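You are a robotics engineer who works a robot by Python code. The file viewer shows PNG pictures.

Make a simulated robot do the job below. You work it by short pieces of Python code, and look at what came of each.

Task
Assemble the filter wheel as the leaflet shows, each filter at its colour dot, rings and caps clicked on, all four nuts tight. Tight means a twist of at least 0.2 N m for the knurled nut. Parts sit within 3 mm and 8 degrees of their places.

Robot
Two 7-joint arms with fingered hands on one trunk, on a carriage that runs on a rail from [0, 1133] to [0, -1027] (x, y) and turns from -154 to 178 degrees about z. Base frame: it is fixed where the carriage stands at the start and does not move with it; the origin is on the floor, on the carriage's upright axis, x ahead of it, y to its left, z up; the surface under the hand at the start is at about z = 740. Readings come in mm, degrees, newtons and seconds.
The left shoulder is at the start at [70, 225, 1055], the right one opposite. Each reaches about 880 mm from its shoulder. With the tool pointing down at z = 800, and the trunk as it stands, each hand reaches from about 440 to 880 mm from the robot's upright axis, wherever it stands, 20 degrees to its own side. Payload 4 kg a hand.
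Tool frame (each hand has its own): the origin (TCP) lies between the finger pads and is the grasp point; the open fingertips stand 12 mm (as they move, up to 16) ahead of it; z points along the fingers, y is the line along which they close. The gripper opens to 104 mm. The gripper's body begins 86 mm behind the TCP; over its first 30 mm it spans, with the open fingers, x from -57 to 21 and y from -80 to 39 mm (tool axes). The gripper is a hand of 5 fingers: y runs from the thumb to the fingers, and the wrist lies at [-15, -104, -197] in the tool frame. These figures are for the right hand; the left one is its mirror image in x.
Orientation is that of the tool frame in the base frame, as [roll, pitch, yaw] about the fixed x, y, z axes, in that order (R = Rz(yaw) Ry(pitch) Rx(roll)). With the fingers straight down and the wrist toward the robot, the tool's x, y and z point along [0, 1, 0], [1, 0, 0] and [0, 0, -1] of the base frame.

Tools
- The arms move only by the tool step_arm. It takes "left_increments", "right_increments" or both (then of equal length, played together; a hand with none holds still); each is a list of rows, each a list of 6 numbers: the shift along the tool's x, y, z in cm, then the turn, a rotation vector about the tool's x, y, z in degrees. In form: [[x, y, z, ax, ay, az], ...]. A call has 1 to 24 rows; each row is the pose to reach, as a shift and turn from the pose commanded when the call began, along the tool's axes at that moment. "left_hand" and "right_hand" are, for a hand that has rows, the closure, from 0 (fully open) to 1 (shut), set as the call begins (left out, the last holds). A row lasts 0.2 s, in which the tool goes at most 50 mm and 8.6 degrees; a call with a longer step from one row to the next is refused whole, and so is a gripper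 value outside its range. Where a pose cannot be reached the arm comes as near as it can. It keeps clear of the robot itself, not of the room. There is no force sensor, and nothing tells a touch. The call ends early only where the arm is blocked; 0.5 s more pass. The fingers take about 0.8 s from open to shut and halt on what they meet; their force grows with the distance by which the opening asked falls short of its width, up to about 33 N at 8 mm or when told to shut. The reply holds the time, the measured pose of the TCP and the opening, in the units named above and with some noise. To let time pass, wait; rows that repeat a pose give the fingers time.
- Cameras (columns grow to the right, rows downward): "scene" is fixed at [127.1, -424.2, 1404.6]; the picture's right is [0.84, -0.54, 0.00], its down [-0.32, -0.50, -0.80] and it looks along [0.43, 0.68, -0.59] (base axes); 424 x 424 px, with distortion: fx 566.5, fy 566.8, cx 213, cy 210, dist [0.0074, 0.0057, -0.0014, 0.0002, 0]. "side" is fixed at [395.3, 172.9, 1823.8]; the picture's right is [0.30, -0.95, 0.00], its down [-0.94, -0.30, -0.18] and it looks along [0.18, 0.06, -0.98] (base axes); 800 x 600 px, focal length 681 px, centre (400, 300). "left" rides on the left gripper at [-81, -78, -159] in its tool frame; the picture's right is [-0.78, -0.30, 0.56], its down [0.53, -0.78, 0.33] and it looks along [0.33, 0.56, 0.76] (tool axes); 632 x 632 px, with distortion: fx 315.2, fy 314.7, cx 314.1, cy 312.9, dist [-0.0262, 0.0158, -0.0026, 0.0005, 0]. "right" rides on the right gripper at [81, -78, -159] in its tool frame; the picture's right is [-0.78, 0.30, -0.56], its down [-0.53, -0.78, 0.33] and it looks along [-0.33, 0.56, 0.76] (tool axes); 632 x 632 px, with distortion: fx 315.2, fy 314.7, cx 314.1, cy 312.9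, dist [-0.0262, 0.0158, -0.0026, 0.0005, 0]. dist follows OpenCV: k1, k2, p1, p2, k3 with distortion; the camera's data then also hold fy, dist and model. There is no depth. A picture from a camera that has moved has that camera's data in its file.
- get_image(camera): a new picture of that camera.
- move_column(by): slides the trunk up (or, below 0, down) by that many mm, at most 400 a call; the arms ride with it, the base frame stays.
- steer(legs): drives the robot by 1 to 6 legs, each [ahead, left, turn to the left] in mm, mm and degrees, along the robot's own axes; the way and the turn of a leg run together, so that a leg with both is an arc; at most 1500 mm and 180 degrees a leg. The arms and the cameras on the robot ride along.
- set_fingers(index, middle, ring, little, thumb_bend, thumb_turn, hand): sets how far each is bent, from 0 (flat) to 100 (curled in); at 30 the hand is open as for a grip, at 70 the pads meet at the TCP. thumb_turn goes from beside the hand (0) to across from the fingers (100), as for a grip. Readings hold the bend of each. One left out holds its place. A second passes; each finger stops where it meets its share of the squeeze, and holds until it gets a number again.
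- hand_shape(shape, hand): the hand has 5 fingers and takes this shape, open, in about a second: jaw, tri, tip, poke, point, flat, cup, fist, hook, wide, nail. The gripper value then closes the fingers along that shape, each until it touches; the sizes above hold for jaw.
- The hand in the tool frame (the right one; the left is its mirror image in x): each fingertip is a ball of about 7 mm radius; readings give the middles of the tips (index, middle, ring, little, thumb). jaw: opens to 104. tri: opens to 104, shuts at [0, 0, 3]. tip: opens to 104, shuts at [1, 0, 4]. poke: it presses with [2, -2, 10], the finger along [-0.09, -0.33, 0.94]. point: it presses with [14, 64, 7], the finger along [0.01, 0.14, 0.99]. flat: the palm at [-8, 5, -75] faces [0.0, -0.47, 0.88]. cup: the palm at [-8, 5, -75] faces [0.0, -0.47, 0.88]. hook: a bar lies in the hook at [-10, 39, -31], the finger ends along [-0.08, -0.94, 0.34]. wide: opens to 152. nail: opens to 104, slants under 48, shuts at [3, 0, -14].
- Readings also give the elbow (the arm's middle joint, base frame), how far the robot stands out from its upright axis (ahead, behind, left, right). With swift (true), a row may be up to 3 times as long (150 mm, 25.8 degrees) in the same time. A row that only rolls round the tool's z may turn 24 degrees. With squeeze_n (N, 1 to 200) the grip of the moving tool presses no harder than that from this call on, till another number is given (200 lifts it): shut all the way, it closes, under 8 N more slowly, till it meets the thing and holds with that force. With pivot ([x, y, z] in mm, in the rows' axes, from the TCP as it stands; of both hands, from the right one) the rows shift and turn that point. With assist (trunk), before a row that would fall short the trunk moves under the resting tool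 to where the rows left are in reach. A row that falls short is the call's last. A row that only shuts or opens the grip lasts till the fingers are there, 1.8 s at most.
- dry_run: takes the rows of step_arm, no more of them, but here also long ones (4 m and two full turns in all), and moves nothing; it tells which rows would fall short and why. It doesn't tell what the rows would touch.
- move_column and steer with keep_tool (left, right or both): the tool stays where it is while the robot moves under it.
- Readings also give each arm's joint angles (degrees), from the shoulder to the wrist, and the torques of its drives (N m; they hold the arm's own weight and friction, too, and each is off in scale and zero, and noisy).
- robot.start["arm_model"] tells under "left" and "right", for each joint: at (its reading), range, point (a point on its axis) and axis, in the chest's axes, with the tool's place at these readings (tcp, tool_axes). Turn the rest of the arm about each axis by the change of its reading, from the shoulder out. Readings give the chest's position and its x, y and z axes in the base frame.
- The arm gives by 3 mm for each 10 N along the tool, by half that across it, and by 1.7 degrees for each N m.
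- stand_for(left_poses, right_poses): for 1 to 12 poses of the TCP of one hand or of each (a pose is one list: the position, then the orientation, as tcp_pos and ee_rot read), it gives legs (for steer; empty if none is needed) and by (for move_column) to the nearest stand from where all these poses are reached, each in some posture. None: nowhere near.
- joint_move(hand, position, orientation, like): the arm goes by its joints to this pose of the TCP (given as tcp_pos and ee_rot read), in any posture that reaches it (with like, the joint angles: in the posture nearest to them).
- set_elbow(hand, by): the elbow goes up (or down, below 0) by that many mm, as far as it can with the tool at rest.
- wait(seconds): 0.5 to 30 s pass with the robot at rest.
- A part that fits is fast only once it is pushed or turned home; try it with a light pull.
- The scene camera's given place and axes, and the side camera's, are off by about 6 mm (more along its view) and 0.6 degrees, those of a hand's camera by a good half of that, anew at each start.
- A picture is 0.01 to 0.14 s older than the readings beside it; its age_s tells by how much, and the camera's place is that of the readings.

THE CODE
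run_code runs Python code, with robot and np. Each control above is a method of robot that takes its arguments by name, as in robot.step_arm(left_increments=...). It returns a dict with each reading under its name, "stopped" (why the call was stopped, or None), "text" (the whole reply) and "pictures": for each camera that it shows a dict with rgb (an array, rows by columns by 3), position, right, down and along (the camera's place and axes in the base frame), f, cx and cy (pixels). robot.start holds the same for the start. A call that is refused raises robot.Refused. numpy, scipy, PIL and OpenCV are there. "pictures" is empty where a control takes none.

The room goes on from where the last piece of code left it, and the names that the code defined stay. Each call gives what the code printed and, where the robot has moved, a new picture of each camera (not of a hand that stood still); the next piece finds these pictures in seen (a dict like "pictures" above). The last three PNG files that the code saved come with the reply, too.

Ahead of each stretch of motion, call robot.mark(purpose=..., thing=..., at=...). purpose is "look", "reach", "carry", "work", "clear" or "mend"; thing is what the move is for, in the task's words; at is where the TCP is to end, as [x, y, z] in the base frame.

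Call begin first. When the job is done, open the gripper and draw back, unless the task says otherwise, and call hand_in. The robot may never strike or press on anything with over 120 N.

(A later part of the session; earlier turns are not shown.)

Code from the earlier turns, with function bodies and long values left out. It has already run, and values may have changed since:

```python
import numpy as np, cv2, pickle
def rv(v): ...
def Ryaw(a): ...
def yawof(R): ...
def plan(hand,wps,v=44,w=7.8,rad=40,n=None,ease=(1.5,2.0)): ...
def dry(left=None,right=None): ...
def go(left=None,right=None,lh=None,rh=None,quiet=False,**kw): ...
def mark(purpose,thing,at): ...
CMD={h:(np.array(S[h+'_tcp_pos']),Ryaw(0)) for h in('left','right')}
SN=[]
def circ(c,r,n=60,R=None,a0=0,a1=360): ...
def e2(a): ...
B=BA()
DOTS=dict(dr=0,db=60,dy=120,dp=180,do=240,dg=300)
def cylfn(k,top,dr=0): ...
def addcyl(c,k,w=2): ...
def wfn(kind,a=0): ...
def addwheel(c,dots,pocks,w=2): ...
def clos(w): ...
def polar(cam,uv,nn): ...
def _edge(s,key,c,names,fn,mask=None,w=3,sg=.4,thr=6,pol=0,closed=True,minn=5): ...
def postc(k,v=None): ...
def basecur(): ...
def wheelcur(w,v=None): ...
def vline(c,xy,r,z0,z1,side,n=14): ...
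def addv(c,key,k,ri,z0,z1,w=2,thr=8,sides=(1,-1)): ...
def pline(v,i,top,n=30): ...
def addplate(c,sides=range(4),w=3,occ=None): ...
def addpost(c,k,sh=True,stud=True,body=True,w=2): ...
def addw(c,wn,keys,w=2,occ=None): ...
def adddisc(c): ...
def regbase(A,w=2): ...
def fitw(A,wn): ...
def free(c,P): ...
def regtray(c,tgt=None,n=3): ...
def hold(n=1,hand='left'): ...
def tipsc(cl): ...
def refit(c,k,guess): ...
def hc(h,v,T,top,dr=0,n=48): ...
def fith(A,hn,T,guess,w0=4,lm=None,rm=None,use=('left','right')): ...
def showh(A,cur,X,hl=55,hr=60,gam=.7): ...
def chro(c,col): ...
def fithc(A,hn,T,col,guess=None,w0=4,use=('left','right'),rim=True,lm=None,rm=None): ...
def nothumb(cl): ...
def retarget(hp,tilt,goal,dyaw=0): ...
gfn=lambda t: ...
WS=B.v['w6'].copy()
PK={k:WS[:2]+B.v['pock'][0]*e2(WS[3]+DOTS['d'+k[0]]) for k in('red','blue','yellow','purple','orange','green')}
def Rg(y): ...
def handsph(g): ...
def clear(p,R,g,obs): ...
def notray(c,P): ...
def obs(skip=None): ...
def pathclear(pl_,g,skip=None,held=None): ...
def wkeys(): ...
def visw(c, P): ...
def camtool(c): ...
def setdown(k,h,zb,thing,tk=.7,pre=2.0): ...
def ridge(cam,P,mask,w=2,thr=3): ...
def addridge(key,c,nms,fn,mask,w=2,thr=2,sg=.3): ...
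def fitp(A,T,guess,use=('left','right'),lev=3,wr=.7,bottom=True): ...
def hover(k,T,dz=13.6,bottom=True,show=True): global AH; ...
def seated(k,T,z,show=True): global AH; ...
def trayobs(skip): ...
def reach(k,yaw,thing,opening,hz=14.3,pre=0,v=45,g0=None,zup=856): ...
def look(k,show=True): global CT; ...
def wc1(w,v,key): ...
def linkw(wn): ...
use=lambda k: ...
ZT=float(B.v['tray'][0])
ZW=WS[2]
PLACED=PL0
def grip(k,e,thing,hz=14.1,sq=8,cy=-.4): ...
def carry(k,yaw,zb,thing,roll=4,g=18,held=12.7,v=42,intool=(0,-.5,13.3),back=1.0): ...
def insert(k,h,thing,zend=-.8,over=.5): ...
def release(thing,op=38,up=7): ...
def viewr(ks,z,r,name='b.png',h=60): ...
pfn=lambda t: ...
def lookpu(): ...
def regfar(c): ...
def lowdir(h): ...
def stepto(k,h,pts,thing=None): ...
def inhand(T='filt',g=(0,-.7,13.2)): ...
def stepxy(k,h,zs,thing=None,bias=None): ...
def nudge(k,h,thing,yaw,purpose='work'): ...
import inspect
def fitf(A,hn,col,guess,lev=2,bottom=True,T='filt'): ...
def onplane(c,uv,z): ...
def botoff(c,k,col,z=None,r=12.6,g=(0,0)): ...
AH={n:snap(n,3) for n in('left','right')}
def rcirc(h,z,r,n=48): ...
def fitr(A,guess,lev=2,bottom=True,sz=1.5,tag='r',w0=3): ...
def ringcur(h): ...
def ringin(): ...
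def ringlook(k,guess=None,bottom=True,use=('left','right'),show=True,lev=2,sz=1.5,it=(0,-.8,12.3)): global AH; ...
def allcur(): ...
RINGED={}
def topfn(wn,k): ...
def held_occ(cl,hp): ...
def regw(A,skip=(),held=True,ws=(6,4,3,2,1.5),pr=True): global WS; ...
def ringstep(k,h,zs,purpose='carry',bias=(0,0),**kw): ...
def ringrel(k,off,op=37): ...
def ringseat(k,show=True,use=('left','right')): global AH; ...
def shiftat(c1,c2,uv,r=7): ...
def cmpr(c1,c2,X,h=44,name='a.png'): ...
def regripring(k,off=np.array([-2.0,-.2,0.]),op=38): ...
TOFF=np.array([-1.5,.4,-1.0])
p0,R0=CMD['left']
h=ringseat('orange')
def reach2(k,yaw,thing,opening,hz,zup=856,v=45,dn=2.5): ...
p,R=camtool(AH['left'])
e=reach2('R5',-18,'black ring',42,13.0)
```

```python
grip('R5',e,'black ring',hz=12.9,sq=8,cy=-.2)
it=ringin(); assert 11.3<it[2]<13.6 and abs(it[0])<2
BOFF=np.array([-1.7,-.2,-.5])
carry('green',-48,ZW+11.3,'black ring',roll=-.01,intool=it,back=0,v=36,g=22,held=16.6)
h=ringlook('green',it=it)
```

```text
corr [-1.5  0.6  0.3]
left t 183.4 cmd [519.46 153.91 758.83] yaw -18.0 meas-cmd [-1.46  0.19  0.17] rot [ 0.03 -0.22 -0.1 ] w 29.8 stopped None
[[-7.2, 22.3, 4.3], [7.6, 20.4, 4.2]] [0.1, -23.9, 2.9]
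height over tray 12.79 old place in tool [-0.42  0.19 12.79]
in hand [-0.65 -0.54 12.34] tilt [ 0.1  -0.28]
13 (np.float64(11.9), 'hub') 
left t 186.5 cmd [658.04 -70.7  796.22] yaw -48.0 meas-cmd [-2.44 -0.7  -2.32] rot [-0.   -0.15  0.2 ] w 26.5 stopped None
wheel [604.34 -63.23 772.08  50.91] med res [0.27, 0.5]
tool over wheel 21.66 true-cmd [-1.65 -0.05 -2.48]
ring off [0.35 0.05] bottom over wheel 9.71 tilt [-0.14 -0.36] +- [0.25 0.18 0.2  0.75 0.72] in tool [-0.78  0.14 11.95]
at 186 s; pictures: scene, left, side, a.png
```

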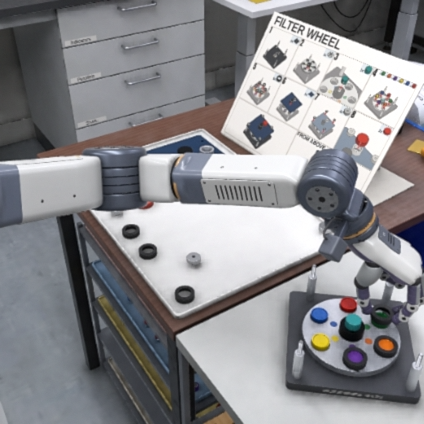

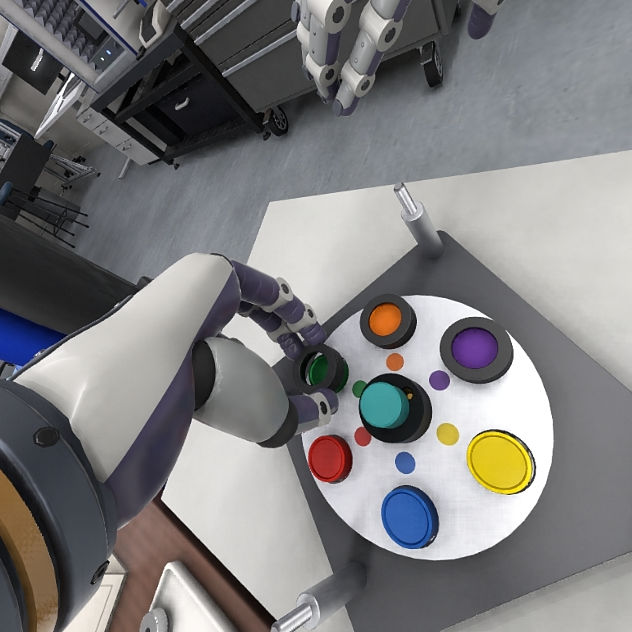

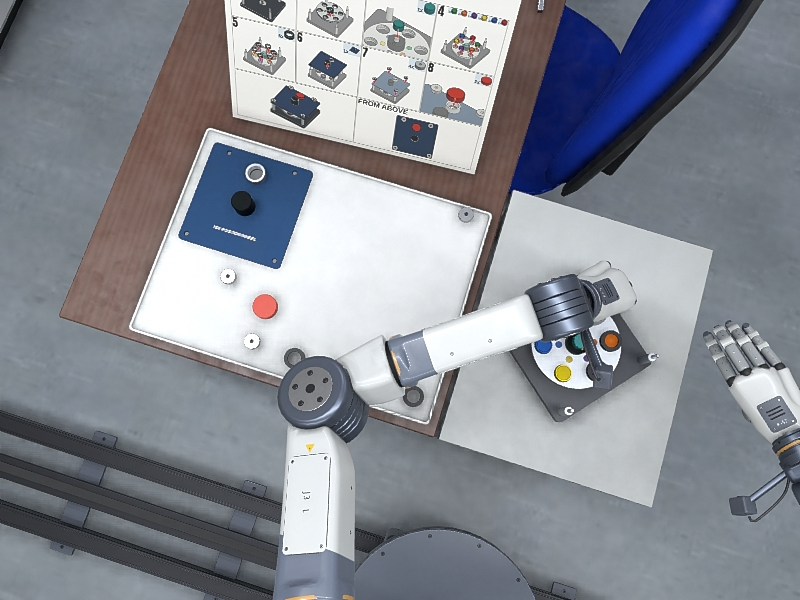

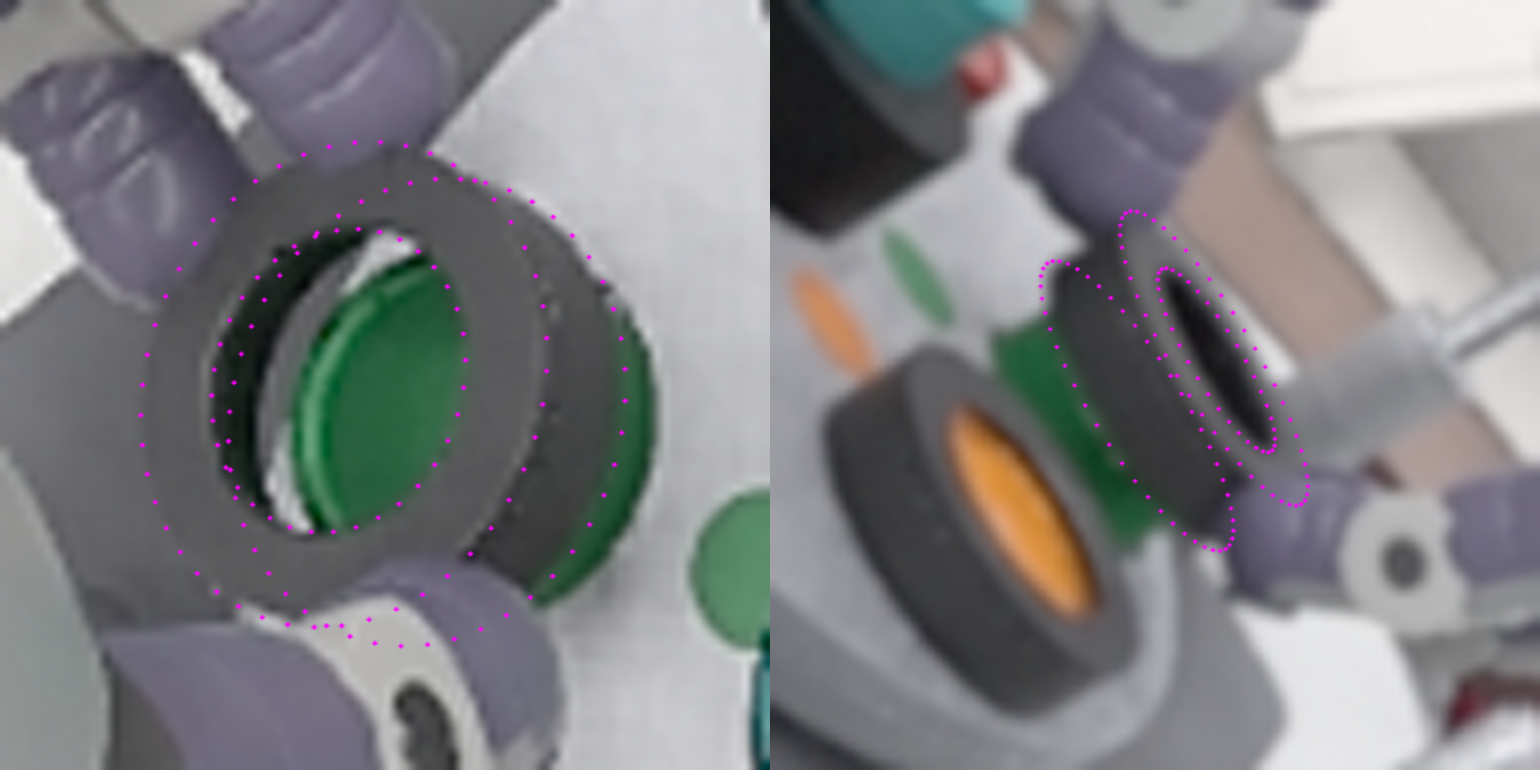

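```python
ringstep('green',h,[8.6,6,3,0,-3.2],purpose='work',bias=(.3,0))
RINGED['green']=1; PLACED['green']=(16.6,783.3)
h=ringseat('green')
```

```text
left t 187.9 cmd [657.99 -70.76 783.31] yaw -48.0 meas-cmd [-1.89 -0.34  1.29] rot [ 0.13 -0.44 -0.1 ] w 26.3 stopped None
wheel [604.39 -63.29 772.08  50.52] med res [0.25, 0.46]
tool over wheel 13.49 true-cmd [-1.98 -1.12  2.26]
ring off [-0.21 -0.52] bottom over wheel 2.26 tilt [ 0.23 -0.18] +- [0.19 0.13 0.2  0.62 0.58] in tool [-0.89 -0.13 11.22]
at 188 s; pictures: scene, left, side, a.png
```

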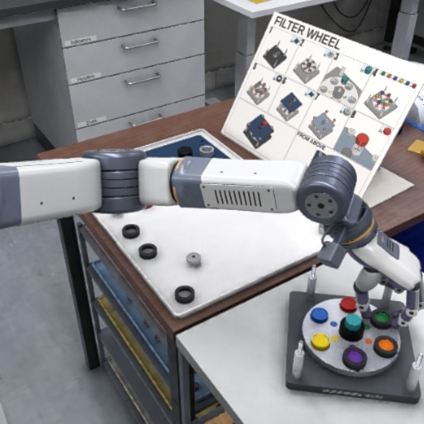

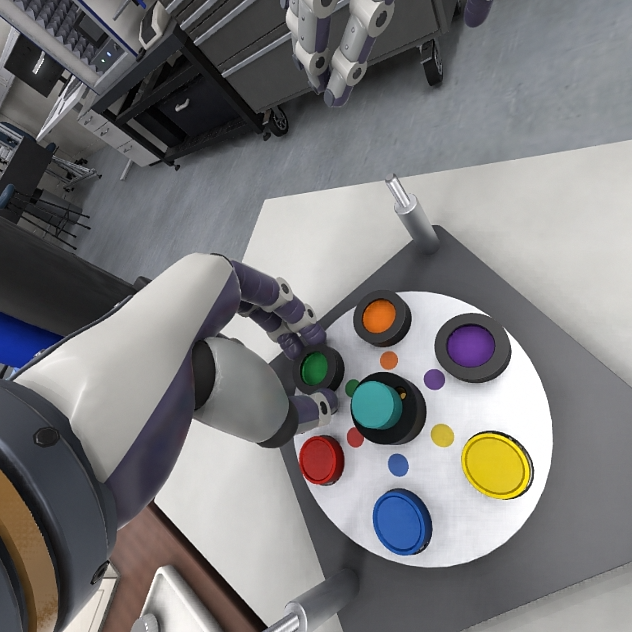

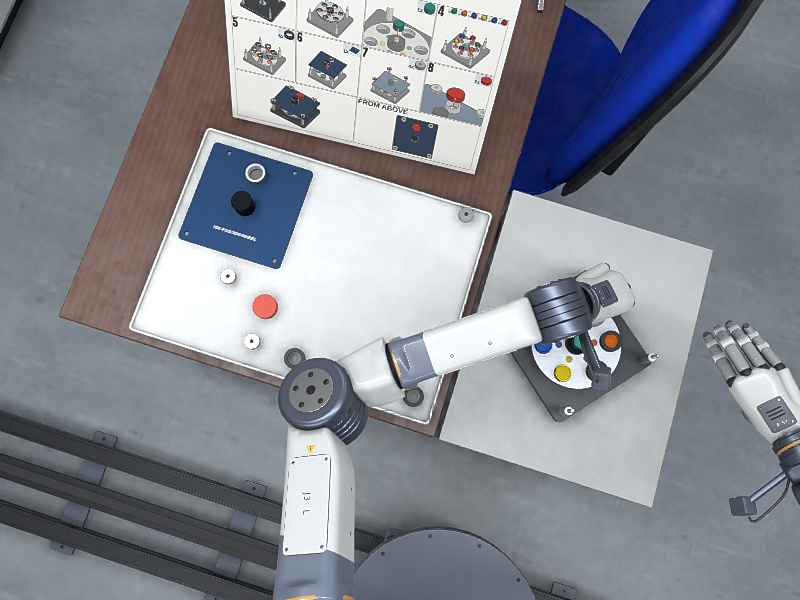

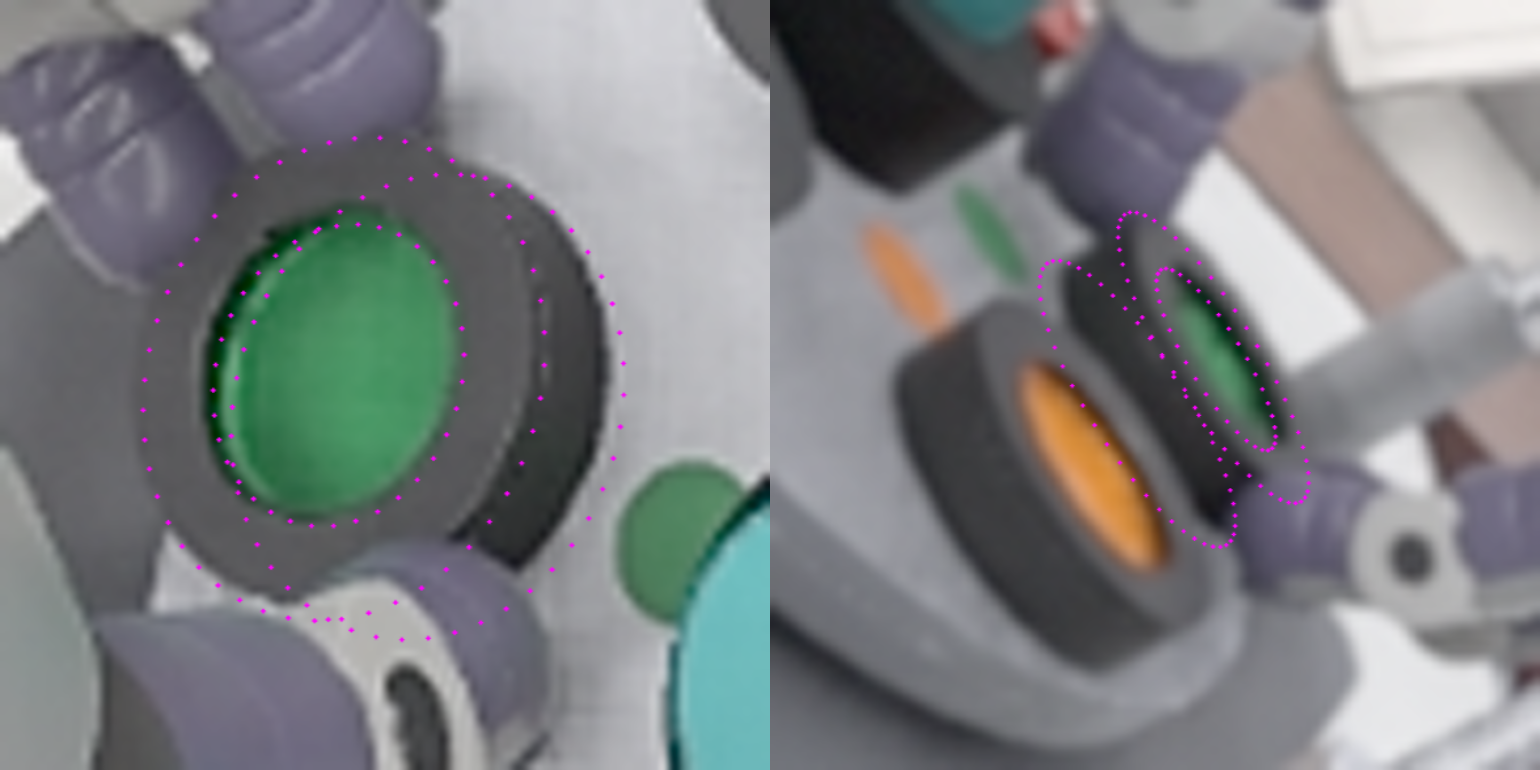

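```python
p0,R0=CMD['left']; mark('work','black ring',p0+[.2,.4,-3]); go([(p0+[.2,.4,0],R0),(p0+[.2,.4,-3],R0)],lh=1,squeeze_n=14)
h=ringseat('green')
```

```text
left t 188.6 cmd [658.19 -70.36 780.31] yaw -48.0 meas-cmd [-2.39 -0.64  5.09] rot [-0.03 -0.71 -0.  ] w 25.0 stopped None
wheel [604.43 -63.22 772.08  49.86] med res [0.28, 0.46]
tool over wheel 12.58 true-cmd [-2.19 -2.    4.35]
ring off [-0.13 -0.53] bottom over wheel 1.79 tilt [ 0.33 -0.25] +- [0.19 0.13 0.2  0.63 0.54] in tool [-0.93 -0.12 10.78]
at 189 s; pictures: scene, side, a.png
```

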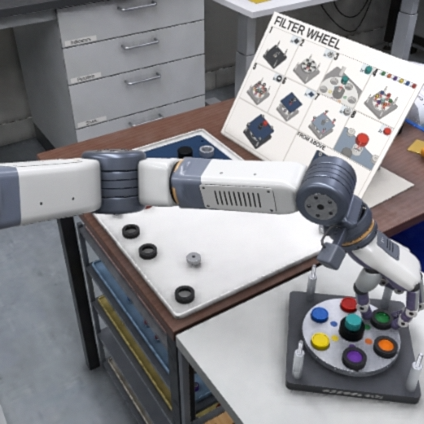

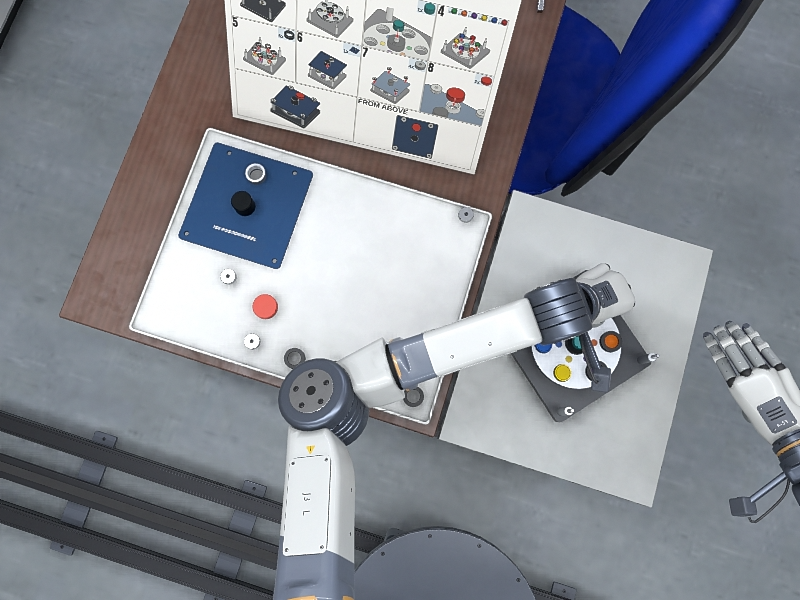

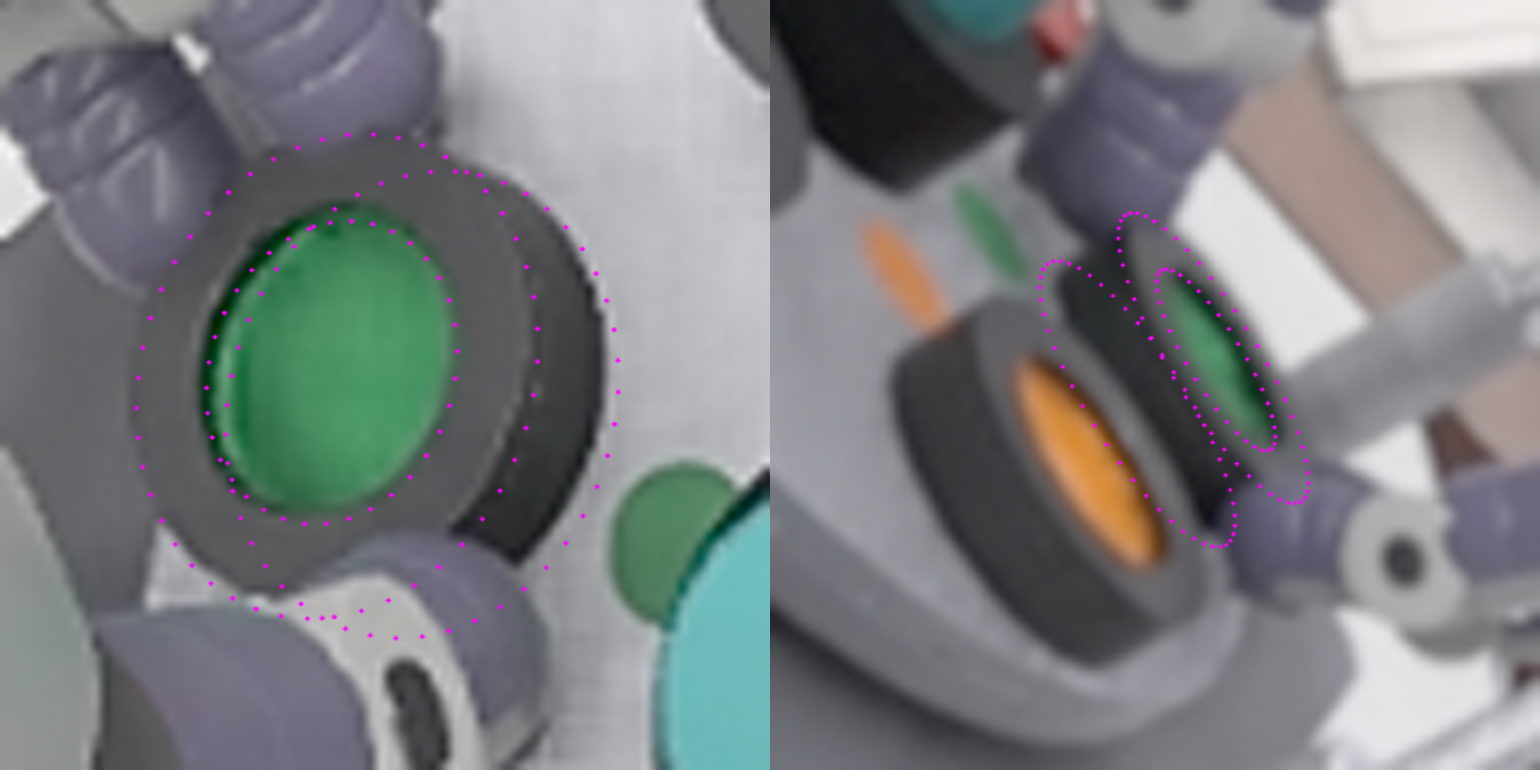

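```python
def ringrel(k,off,op=37,un=4):
    p0,R0=CMD['left']; tg=np.r_[PK[k]+(R0@[0,-1.3,0])[:2],ZW+26.5]-off; mark('reach','black ring',tg)
    return go([(p0+[0,0,un],R0),(p0+[0,0,un+3],R0),(np.r_[(p0[:2]+tg[:2])/2,tg[2]-3.5],R0),(tg,R0)],lh=clos(op))
ringrel('green',np.array([-1.7,-.1,-1.2]))
h=ringseat('green')
```

```text
left t 189.9 cmd [656.36 -71.29 799.78] yaw -48.0 meas-cmd [-1.46 -1.01  0.42] rot [-0.08 -0.22 -0.  ] w 35.7 stopped None
wheel [604.56 -63.25 772.07  49.16] med res [0.27, 0.45]
tool over wheel 27.96 true-cmd [-1.86 -0.68  0.26]
ring off [-0.31  0.12] bottom over wheel 1.19 tilt [0.3  0.07] +- [0.15 0.1  0.18 0.56 0.44] in tool [-0.14  1.09 26.77]
at 190 s; pictures: scene, left, side, a.png
```

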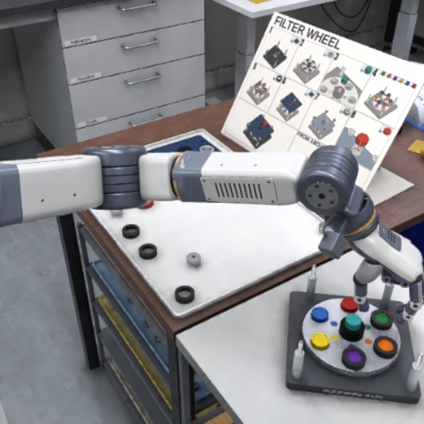

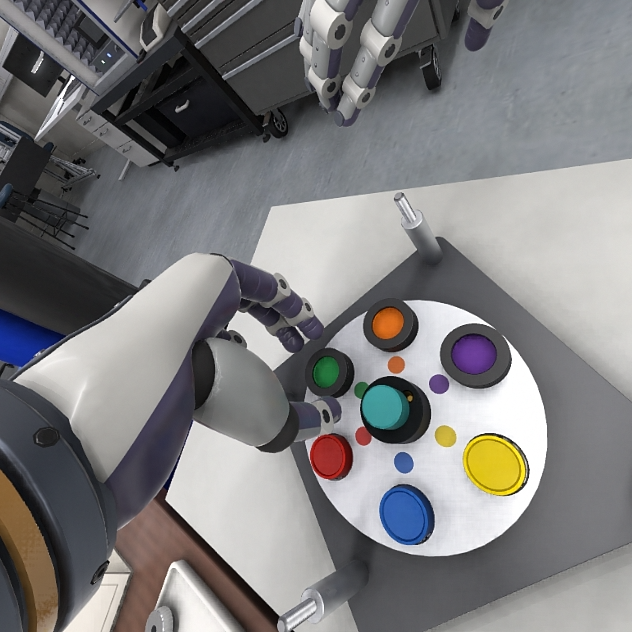

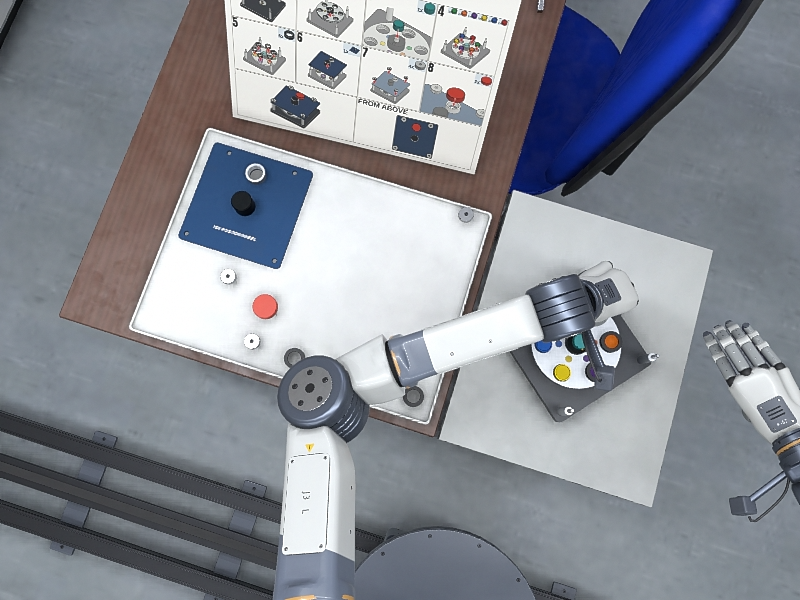

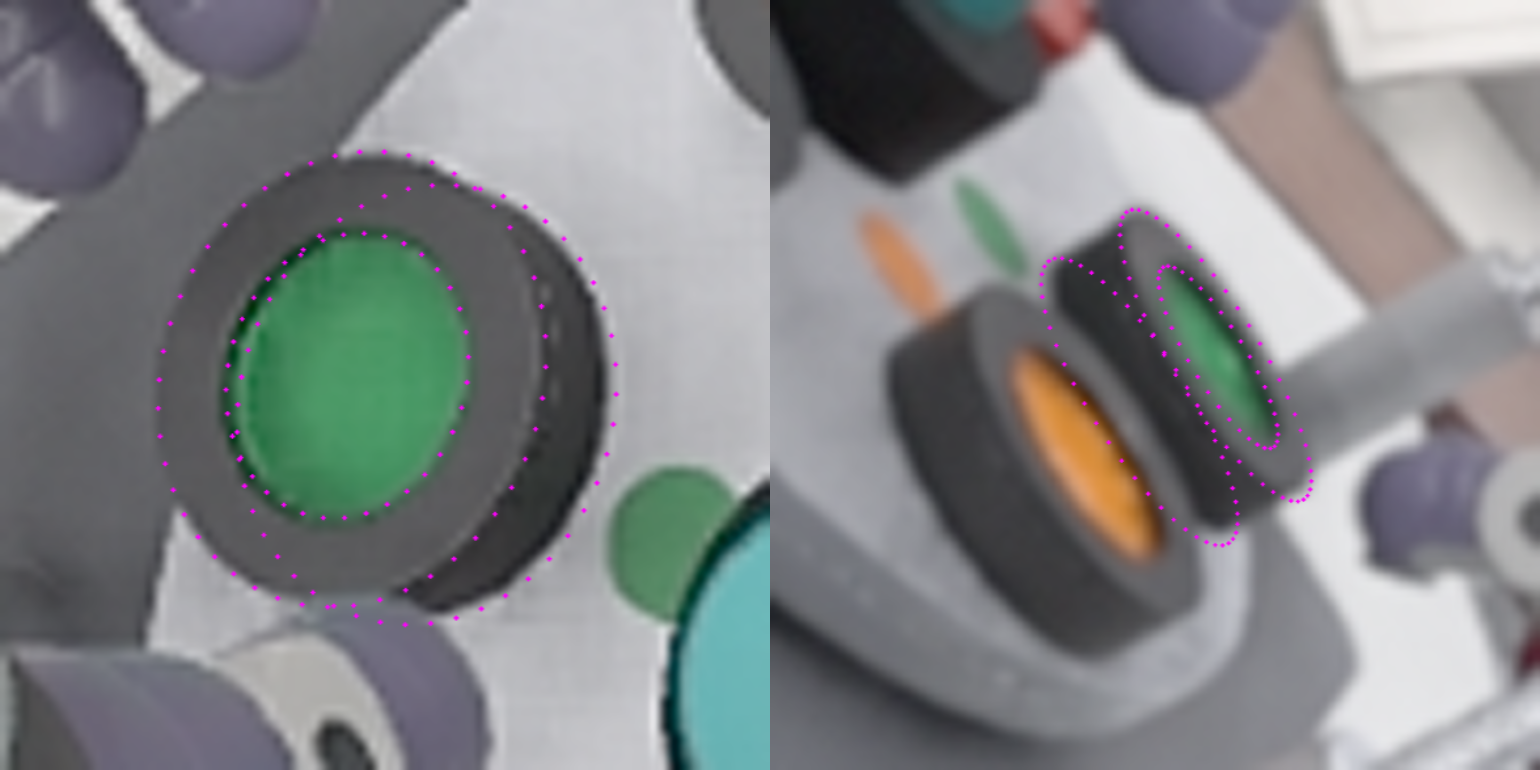

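```python
A_un=AH
p0,R0=CMD['left']; d=np.array([.2,.5,0]); mark('work','black ring',p0+d-[0,0,13.5])
go([(p0+d*z/13.5-[0,0,z],R0) for z in(.5,2.5,6,10,13.5)],lh=clos(8),squeeze_n=200)
h=ringseat('green')
```

```text
left t 192.1 cmd [656.56 -70.79 786.28] yaw -48.0 meas-cmd [-2.06 -1.01  6.92] rot [-0.37 -0.34 -0.1 ] w 7.9 stopped None
wheel [604.16 -62.63 772.12  48.83] med res [0.56, 0.92]
tool over wheel 20.68 true-cmd [-2.4  -1.1   6.48]
ring off [-0.39 -0.  ] bottom over wheel 0.73 tilt [ 0.49 -0.21] +- [0.27 0.18 0.44 1.09 0.78] in tool [-0.21  0.61 19.96]
at 192 s; pictures: scene, left, side, a.png
```

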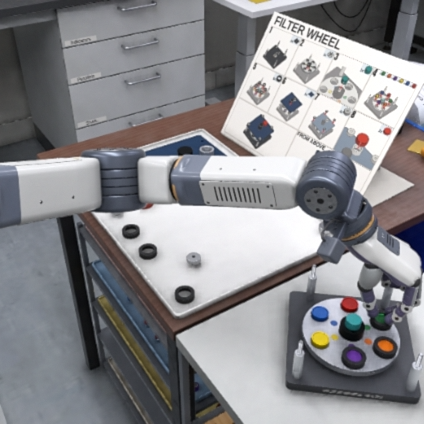

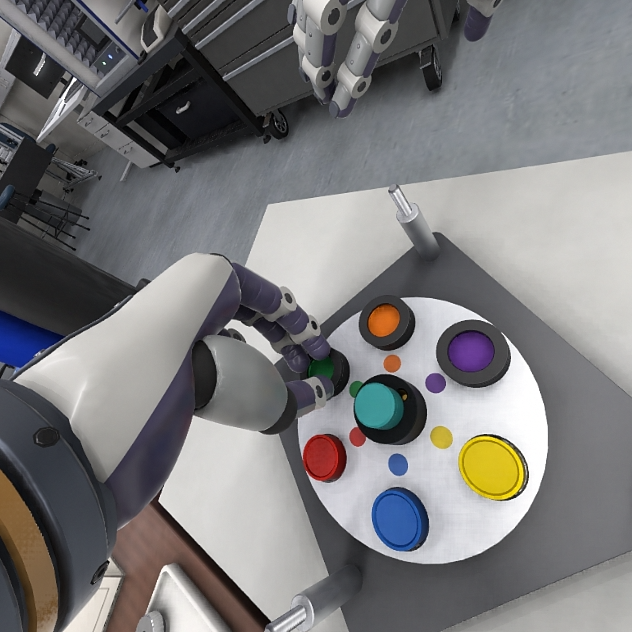

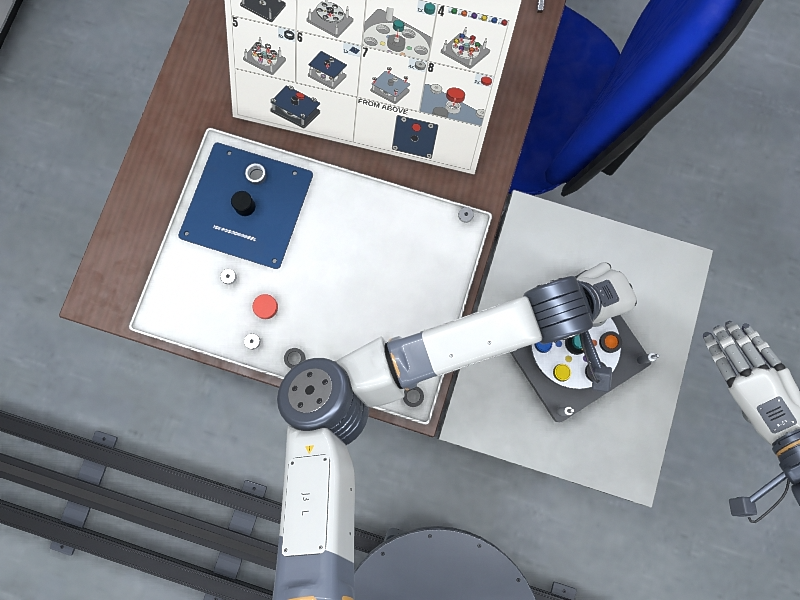

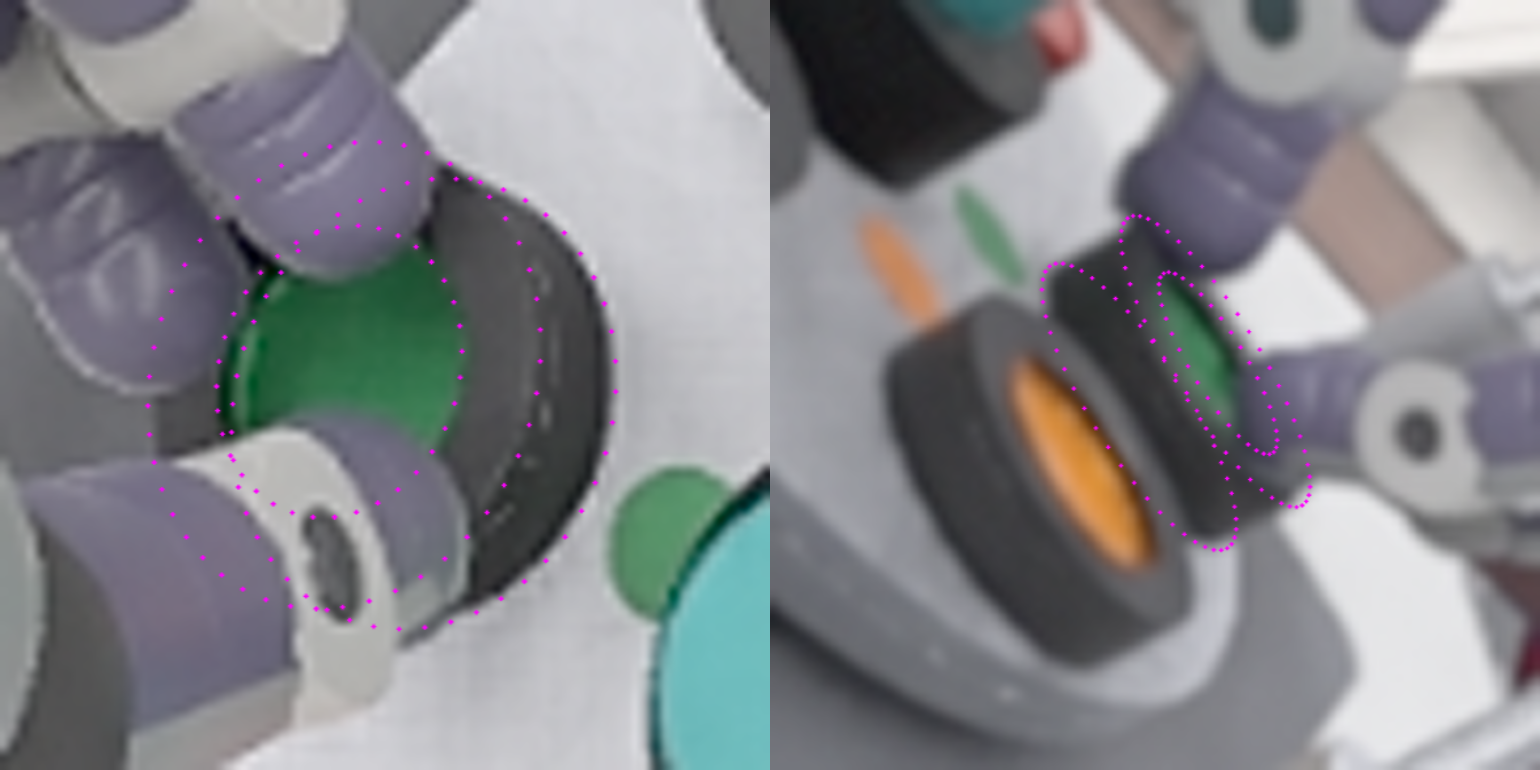

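```python
def setws(w):
    WS[:4]=w
    for k in PK: PK[k]=WS[:2]+B.v['pock'][0]*e2(WS[3]+DOTS['d'+k[0]])
setws([604.56,-63.25,772.07,49.0])
def regripring(k,off=np.array([-2.0,-.2,0.]),op=38):
    p0,R0=CMD['left']; q=PK[k]+(R0@[0,.1,0])[:2]-off[:2]; z=ZW-off[2]; mark('reach','black ring',np.r_[q,z+13])
    go([(np.r_[p0[:2],z+22],R0),(np.r_[q,z+26],R0),(np.r_[q,z+24],R0),(np.r_[q,z+17],R0),(np.r_[q,z+12.8],R0)],lh=clos(op))
regripring('green',np.array([-1.9,-.6,0]))
h=ringseat('green')
```

```text
left t 193.5 cmd [657.48 -72.63 784.88] yaw -48.0 meas-cmd [-1.58 -0.47  1.62] rot [-0.08 -0.22 -0.1 ] w 39.0 stopped None
wheel [604.11 -62.92 772.08  48.94] med res [0.27, 0.47]
tool over wheel 12.34 true-cmd [-1.21 -0.46 -0.46]
ring off [-0.34  0.1 ] bottom over wheel 1.24 tilt [ 0.21 -0.05] +- [0.16 0.1  0.17 0.54 0.48] in tool [-0.97 -1.3  11.09]
at 194 s; pictures: scene, left, side, a.png
```

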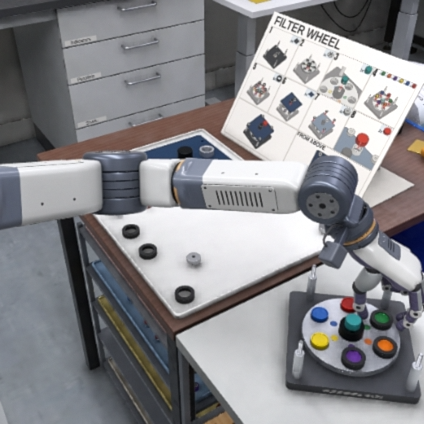

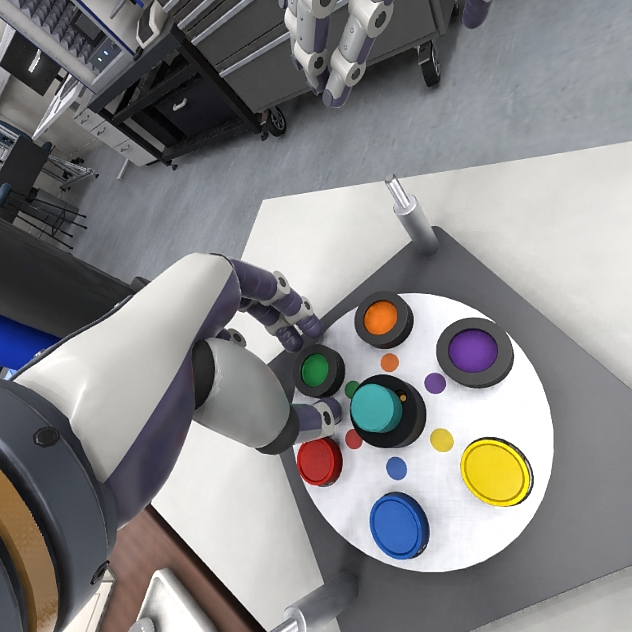

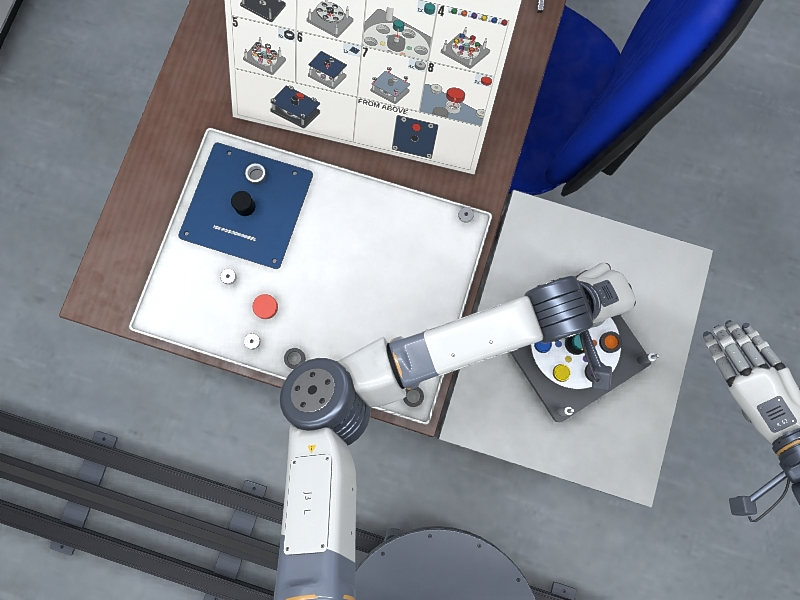

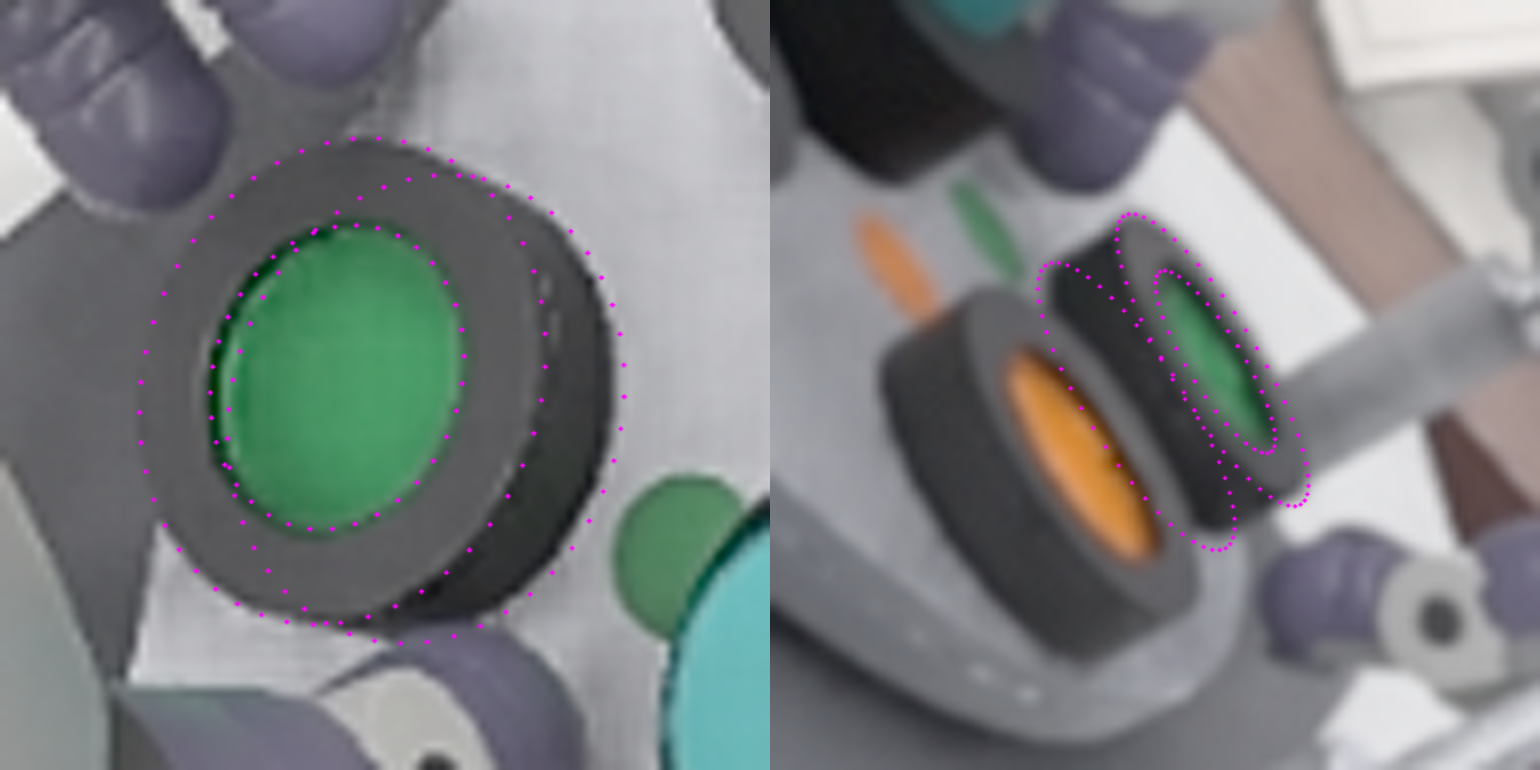

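```python
p0,R0=CMD['left']; d=R0@[-.7,-1.2,0]; mark('work','black ring',p0+d+[0,0,4.5])
go([(p0+d,R0)],lh=1,squeeze_n=8)
p0,R0=CMD['left']; go([(p0+[0,0,2],R0),(p0+[0,0,4.5],R0)])
h=ringseat('green')
```

```text
left t 194.3 cmd [656.16 -72.21 784.88] yaw -48.0 meas-cmd [-0.06 -0.69 -0.98] rot [-0.   -0.15 -0.  ] w 26.6 stopped None
left t 195.3 cmd [656.16 -72.21 789.38] yaw -48.0 meas-cmd [-0.56  0.11 -2.18] rot [ 0.01 -0.01  0.  ] w 25.5 stopped None
wheel [604.72 -62.95 772.1   49.83] med res [0.53, 0.67]
tool over wheel 14.74 true-cmd [-0.3  -0.45 -2.56]
ring off [-0.51  0.08] bottom over wheel 2.91 tilt [ 0.04 -1.42] +- [0.17 0.12 0.19 0.61 0.55] in tool [ 0.03 -0.8  11.83]
at 195 s; pictures: scene, left, side, a.png
```

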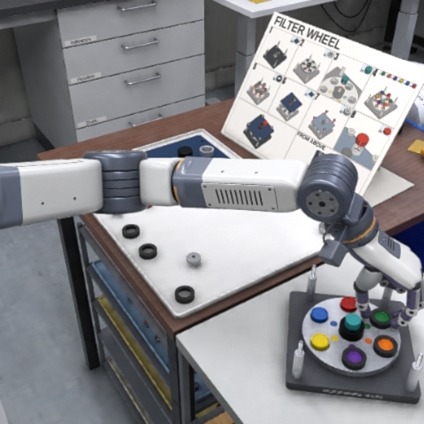

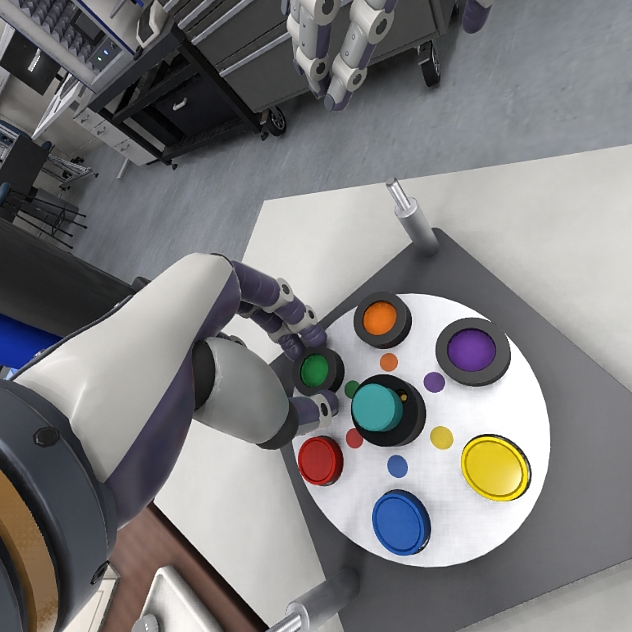

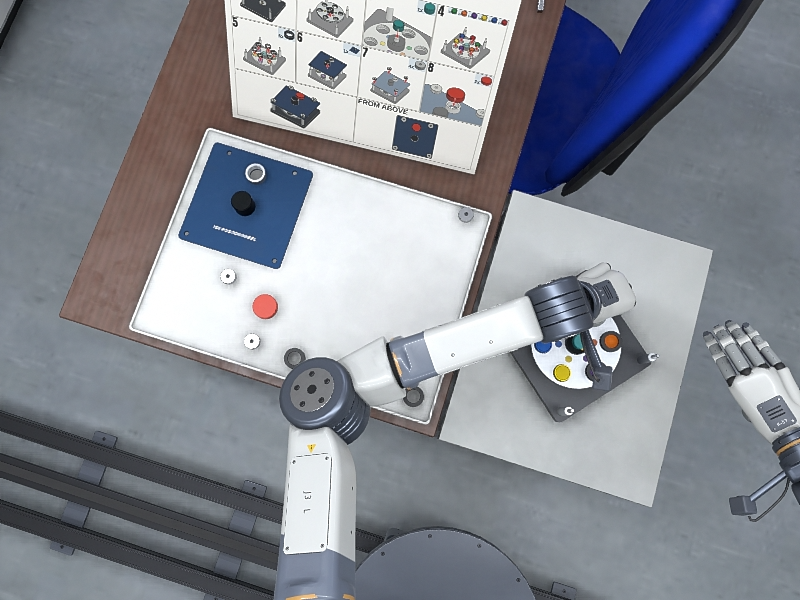

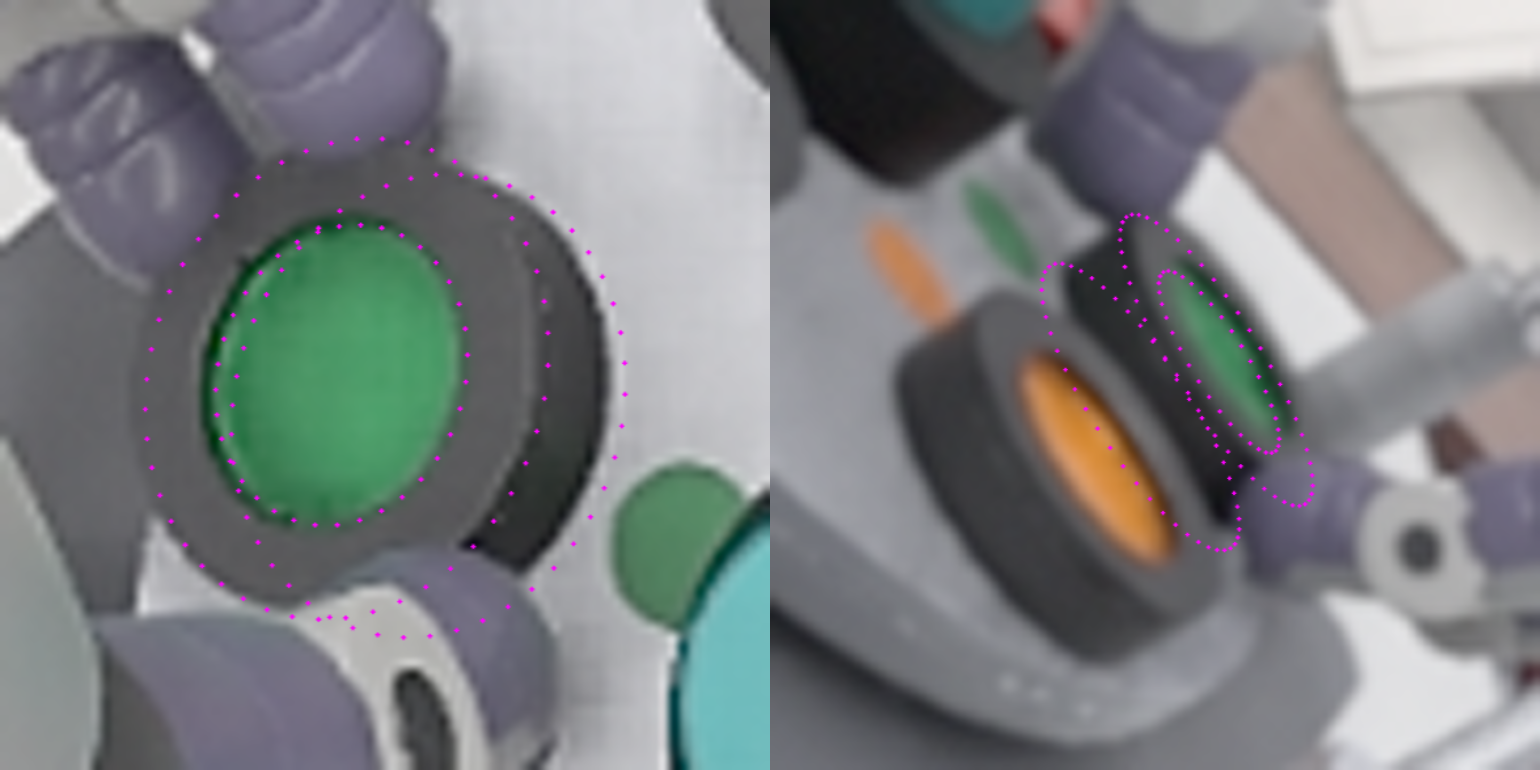

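```python
src=inspect.getsource(regw).replace('def regw(','def regwt(').replace('[.25,.25,.03,1,.05,.05]','[.4,.4,1,1,2,2]').replace("    global WS\n","").replace("    WS=B.v[wn].copy()\n","    W_=B.v[wn].copy()\n").replace("print('wheel',WS[:4]","print('wheel',W_").replace("    for k in PK: PK[k]=WS[:2]+B.v['pock'][0]*e2(WS[3]+DOTS['d'+k[0]])\n","    return W_\n").replace('topfn(','topfn2(')
def topfn2(wn,k):
    def f(v):
        w=v[wn]; t=v['rtop'] if k in RINGED else v['ftop']
        return circ(np.r_[v['pock'][0]*e2(w[3]+DOTS['d'+k[0]]),t[1]],t[0],40)@rv([w[4],w[5],0]).T+w[:3]
    return f
exec(src)
def relring(A,k):
    W=regwt(A,skip=['pkd'+k[0]],held=False); Rw=rv([W[4],W[5],0]); o=Rw@np.r_[B.v['pock'][0]*e2(W[3]+DOTS['d'+k[0]]),0]+W[:3]
    h,sd=fitr(A,np.r_[o+[0,0,.7],W[4],W[5]],lev=1.5); print('   t',A['left'].rd['time_s'],'pocket z %.2f'%(o[2]-ZW),'ring rel',Rw.T@(h[:3]-o),'tilt',h[3:],'tool-ring %.2f'%(camtool(A['left'])[0][2]-h[2]))
    return h
def pair(t): return {n:[c for c in SN if abs(c.rd['time_s']-t)<.06 and c.name==n][-1] for n in('left','right')}
for t in(187.9,188.6,189.9,192.1,193.5,195.3): relring(pair(t),'green')
```

```text
wheel [604.39 -63.28 772.04  50.49  -0.08   0.15] med res [0.28, 0.48]
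   t 187.9 pocket z -0.16 ring rel [-0.25 -0.51  2.41] tilt [ 0.21 -0.14] tool-ring 11.19
wheel [604.45 -63.19 772.01  49.84  -0.12   0.19] med res [0.32, 0.48]
   t 188.6 pocket z -0.21 ring rel [-0.2  -0.53  2.  ] tilt [ 0.29 -0.17] tool-ring 10.73
wheel [604.57 -63.24 771.99  49.14  -0.1    0.11] med res [0.29, 0.46]
   t 189.9 pocket z -0.17 ring rel [-0.34  0.12  1.31] tilt [0.24 0.11] tool-ring 26.73
wheel [604.29 -62.95 772.57  48.92   0.69   1.73] med res [0.32, 0.44]
   t 192.1 pocket z -1.17 ring rel [-0.49  0.08  1.82] tilt [0.94 0.64] tool-ring 19.98
wheel [604.1  -62.9  772.05  48.93  -0.07   0.11] med res [0.3, 0.51]
   t 193.5 pocket z -0.11 ring rel [-0.36  0.09  1.35] tilt [ 0.14 -0.02] tool-ring 11.06
wheel [604.51 -62.96 772.58  49.81  -0.16  -1.49] med res [0.27, 0.47]
   t 195.3 pocket z 1.85 ring rel [-0.31  0.08  1.4 ] tilt [-0.1  -1.97] tool-ring 11.91
at 195 s; pictures: none, as the robot has not moved
```

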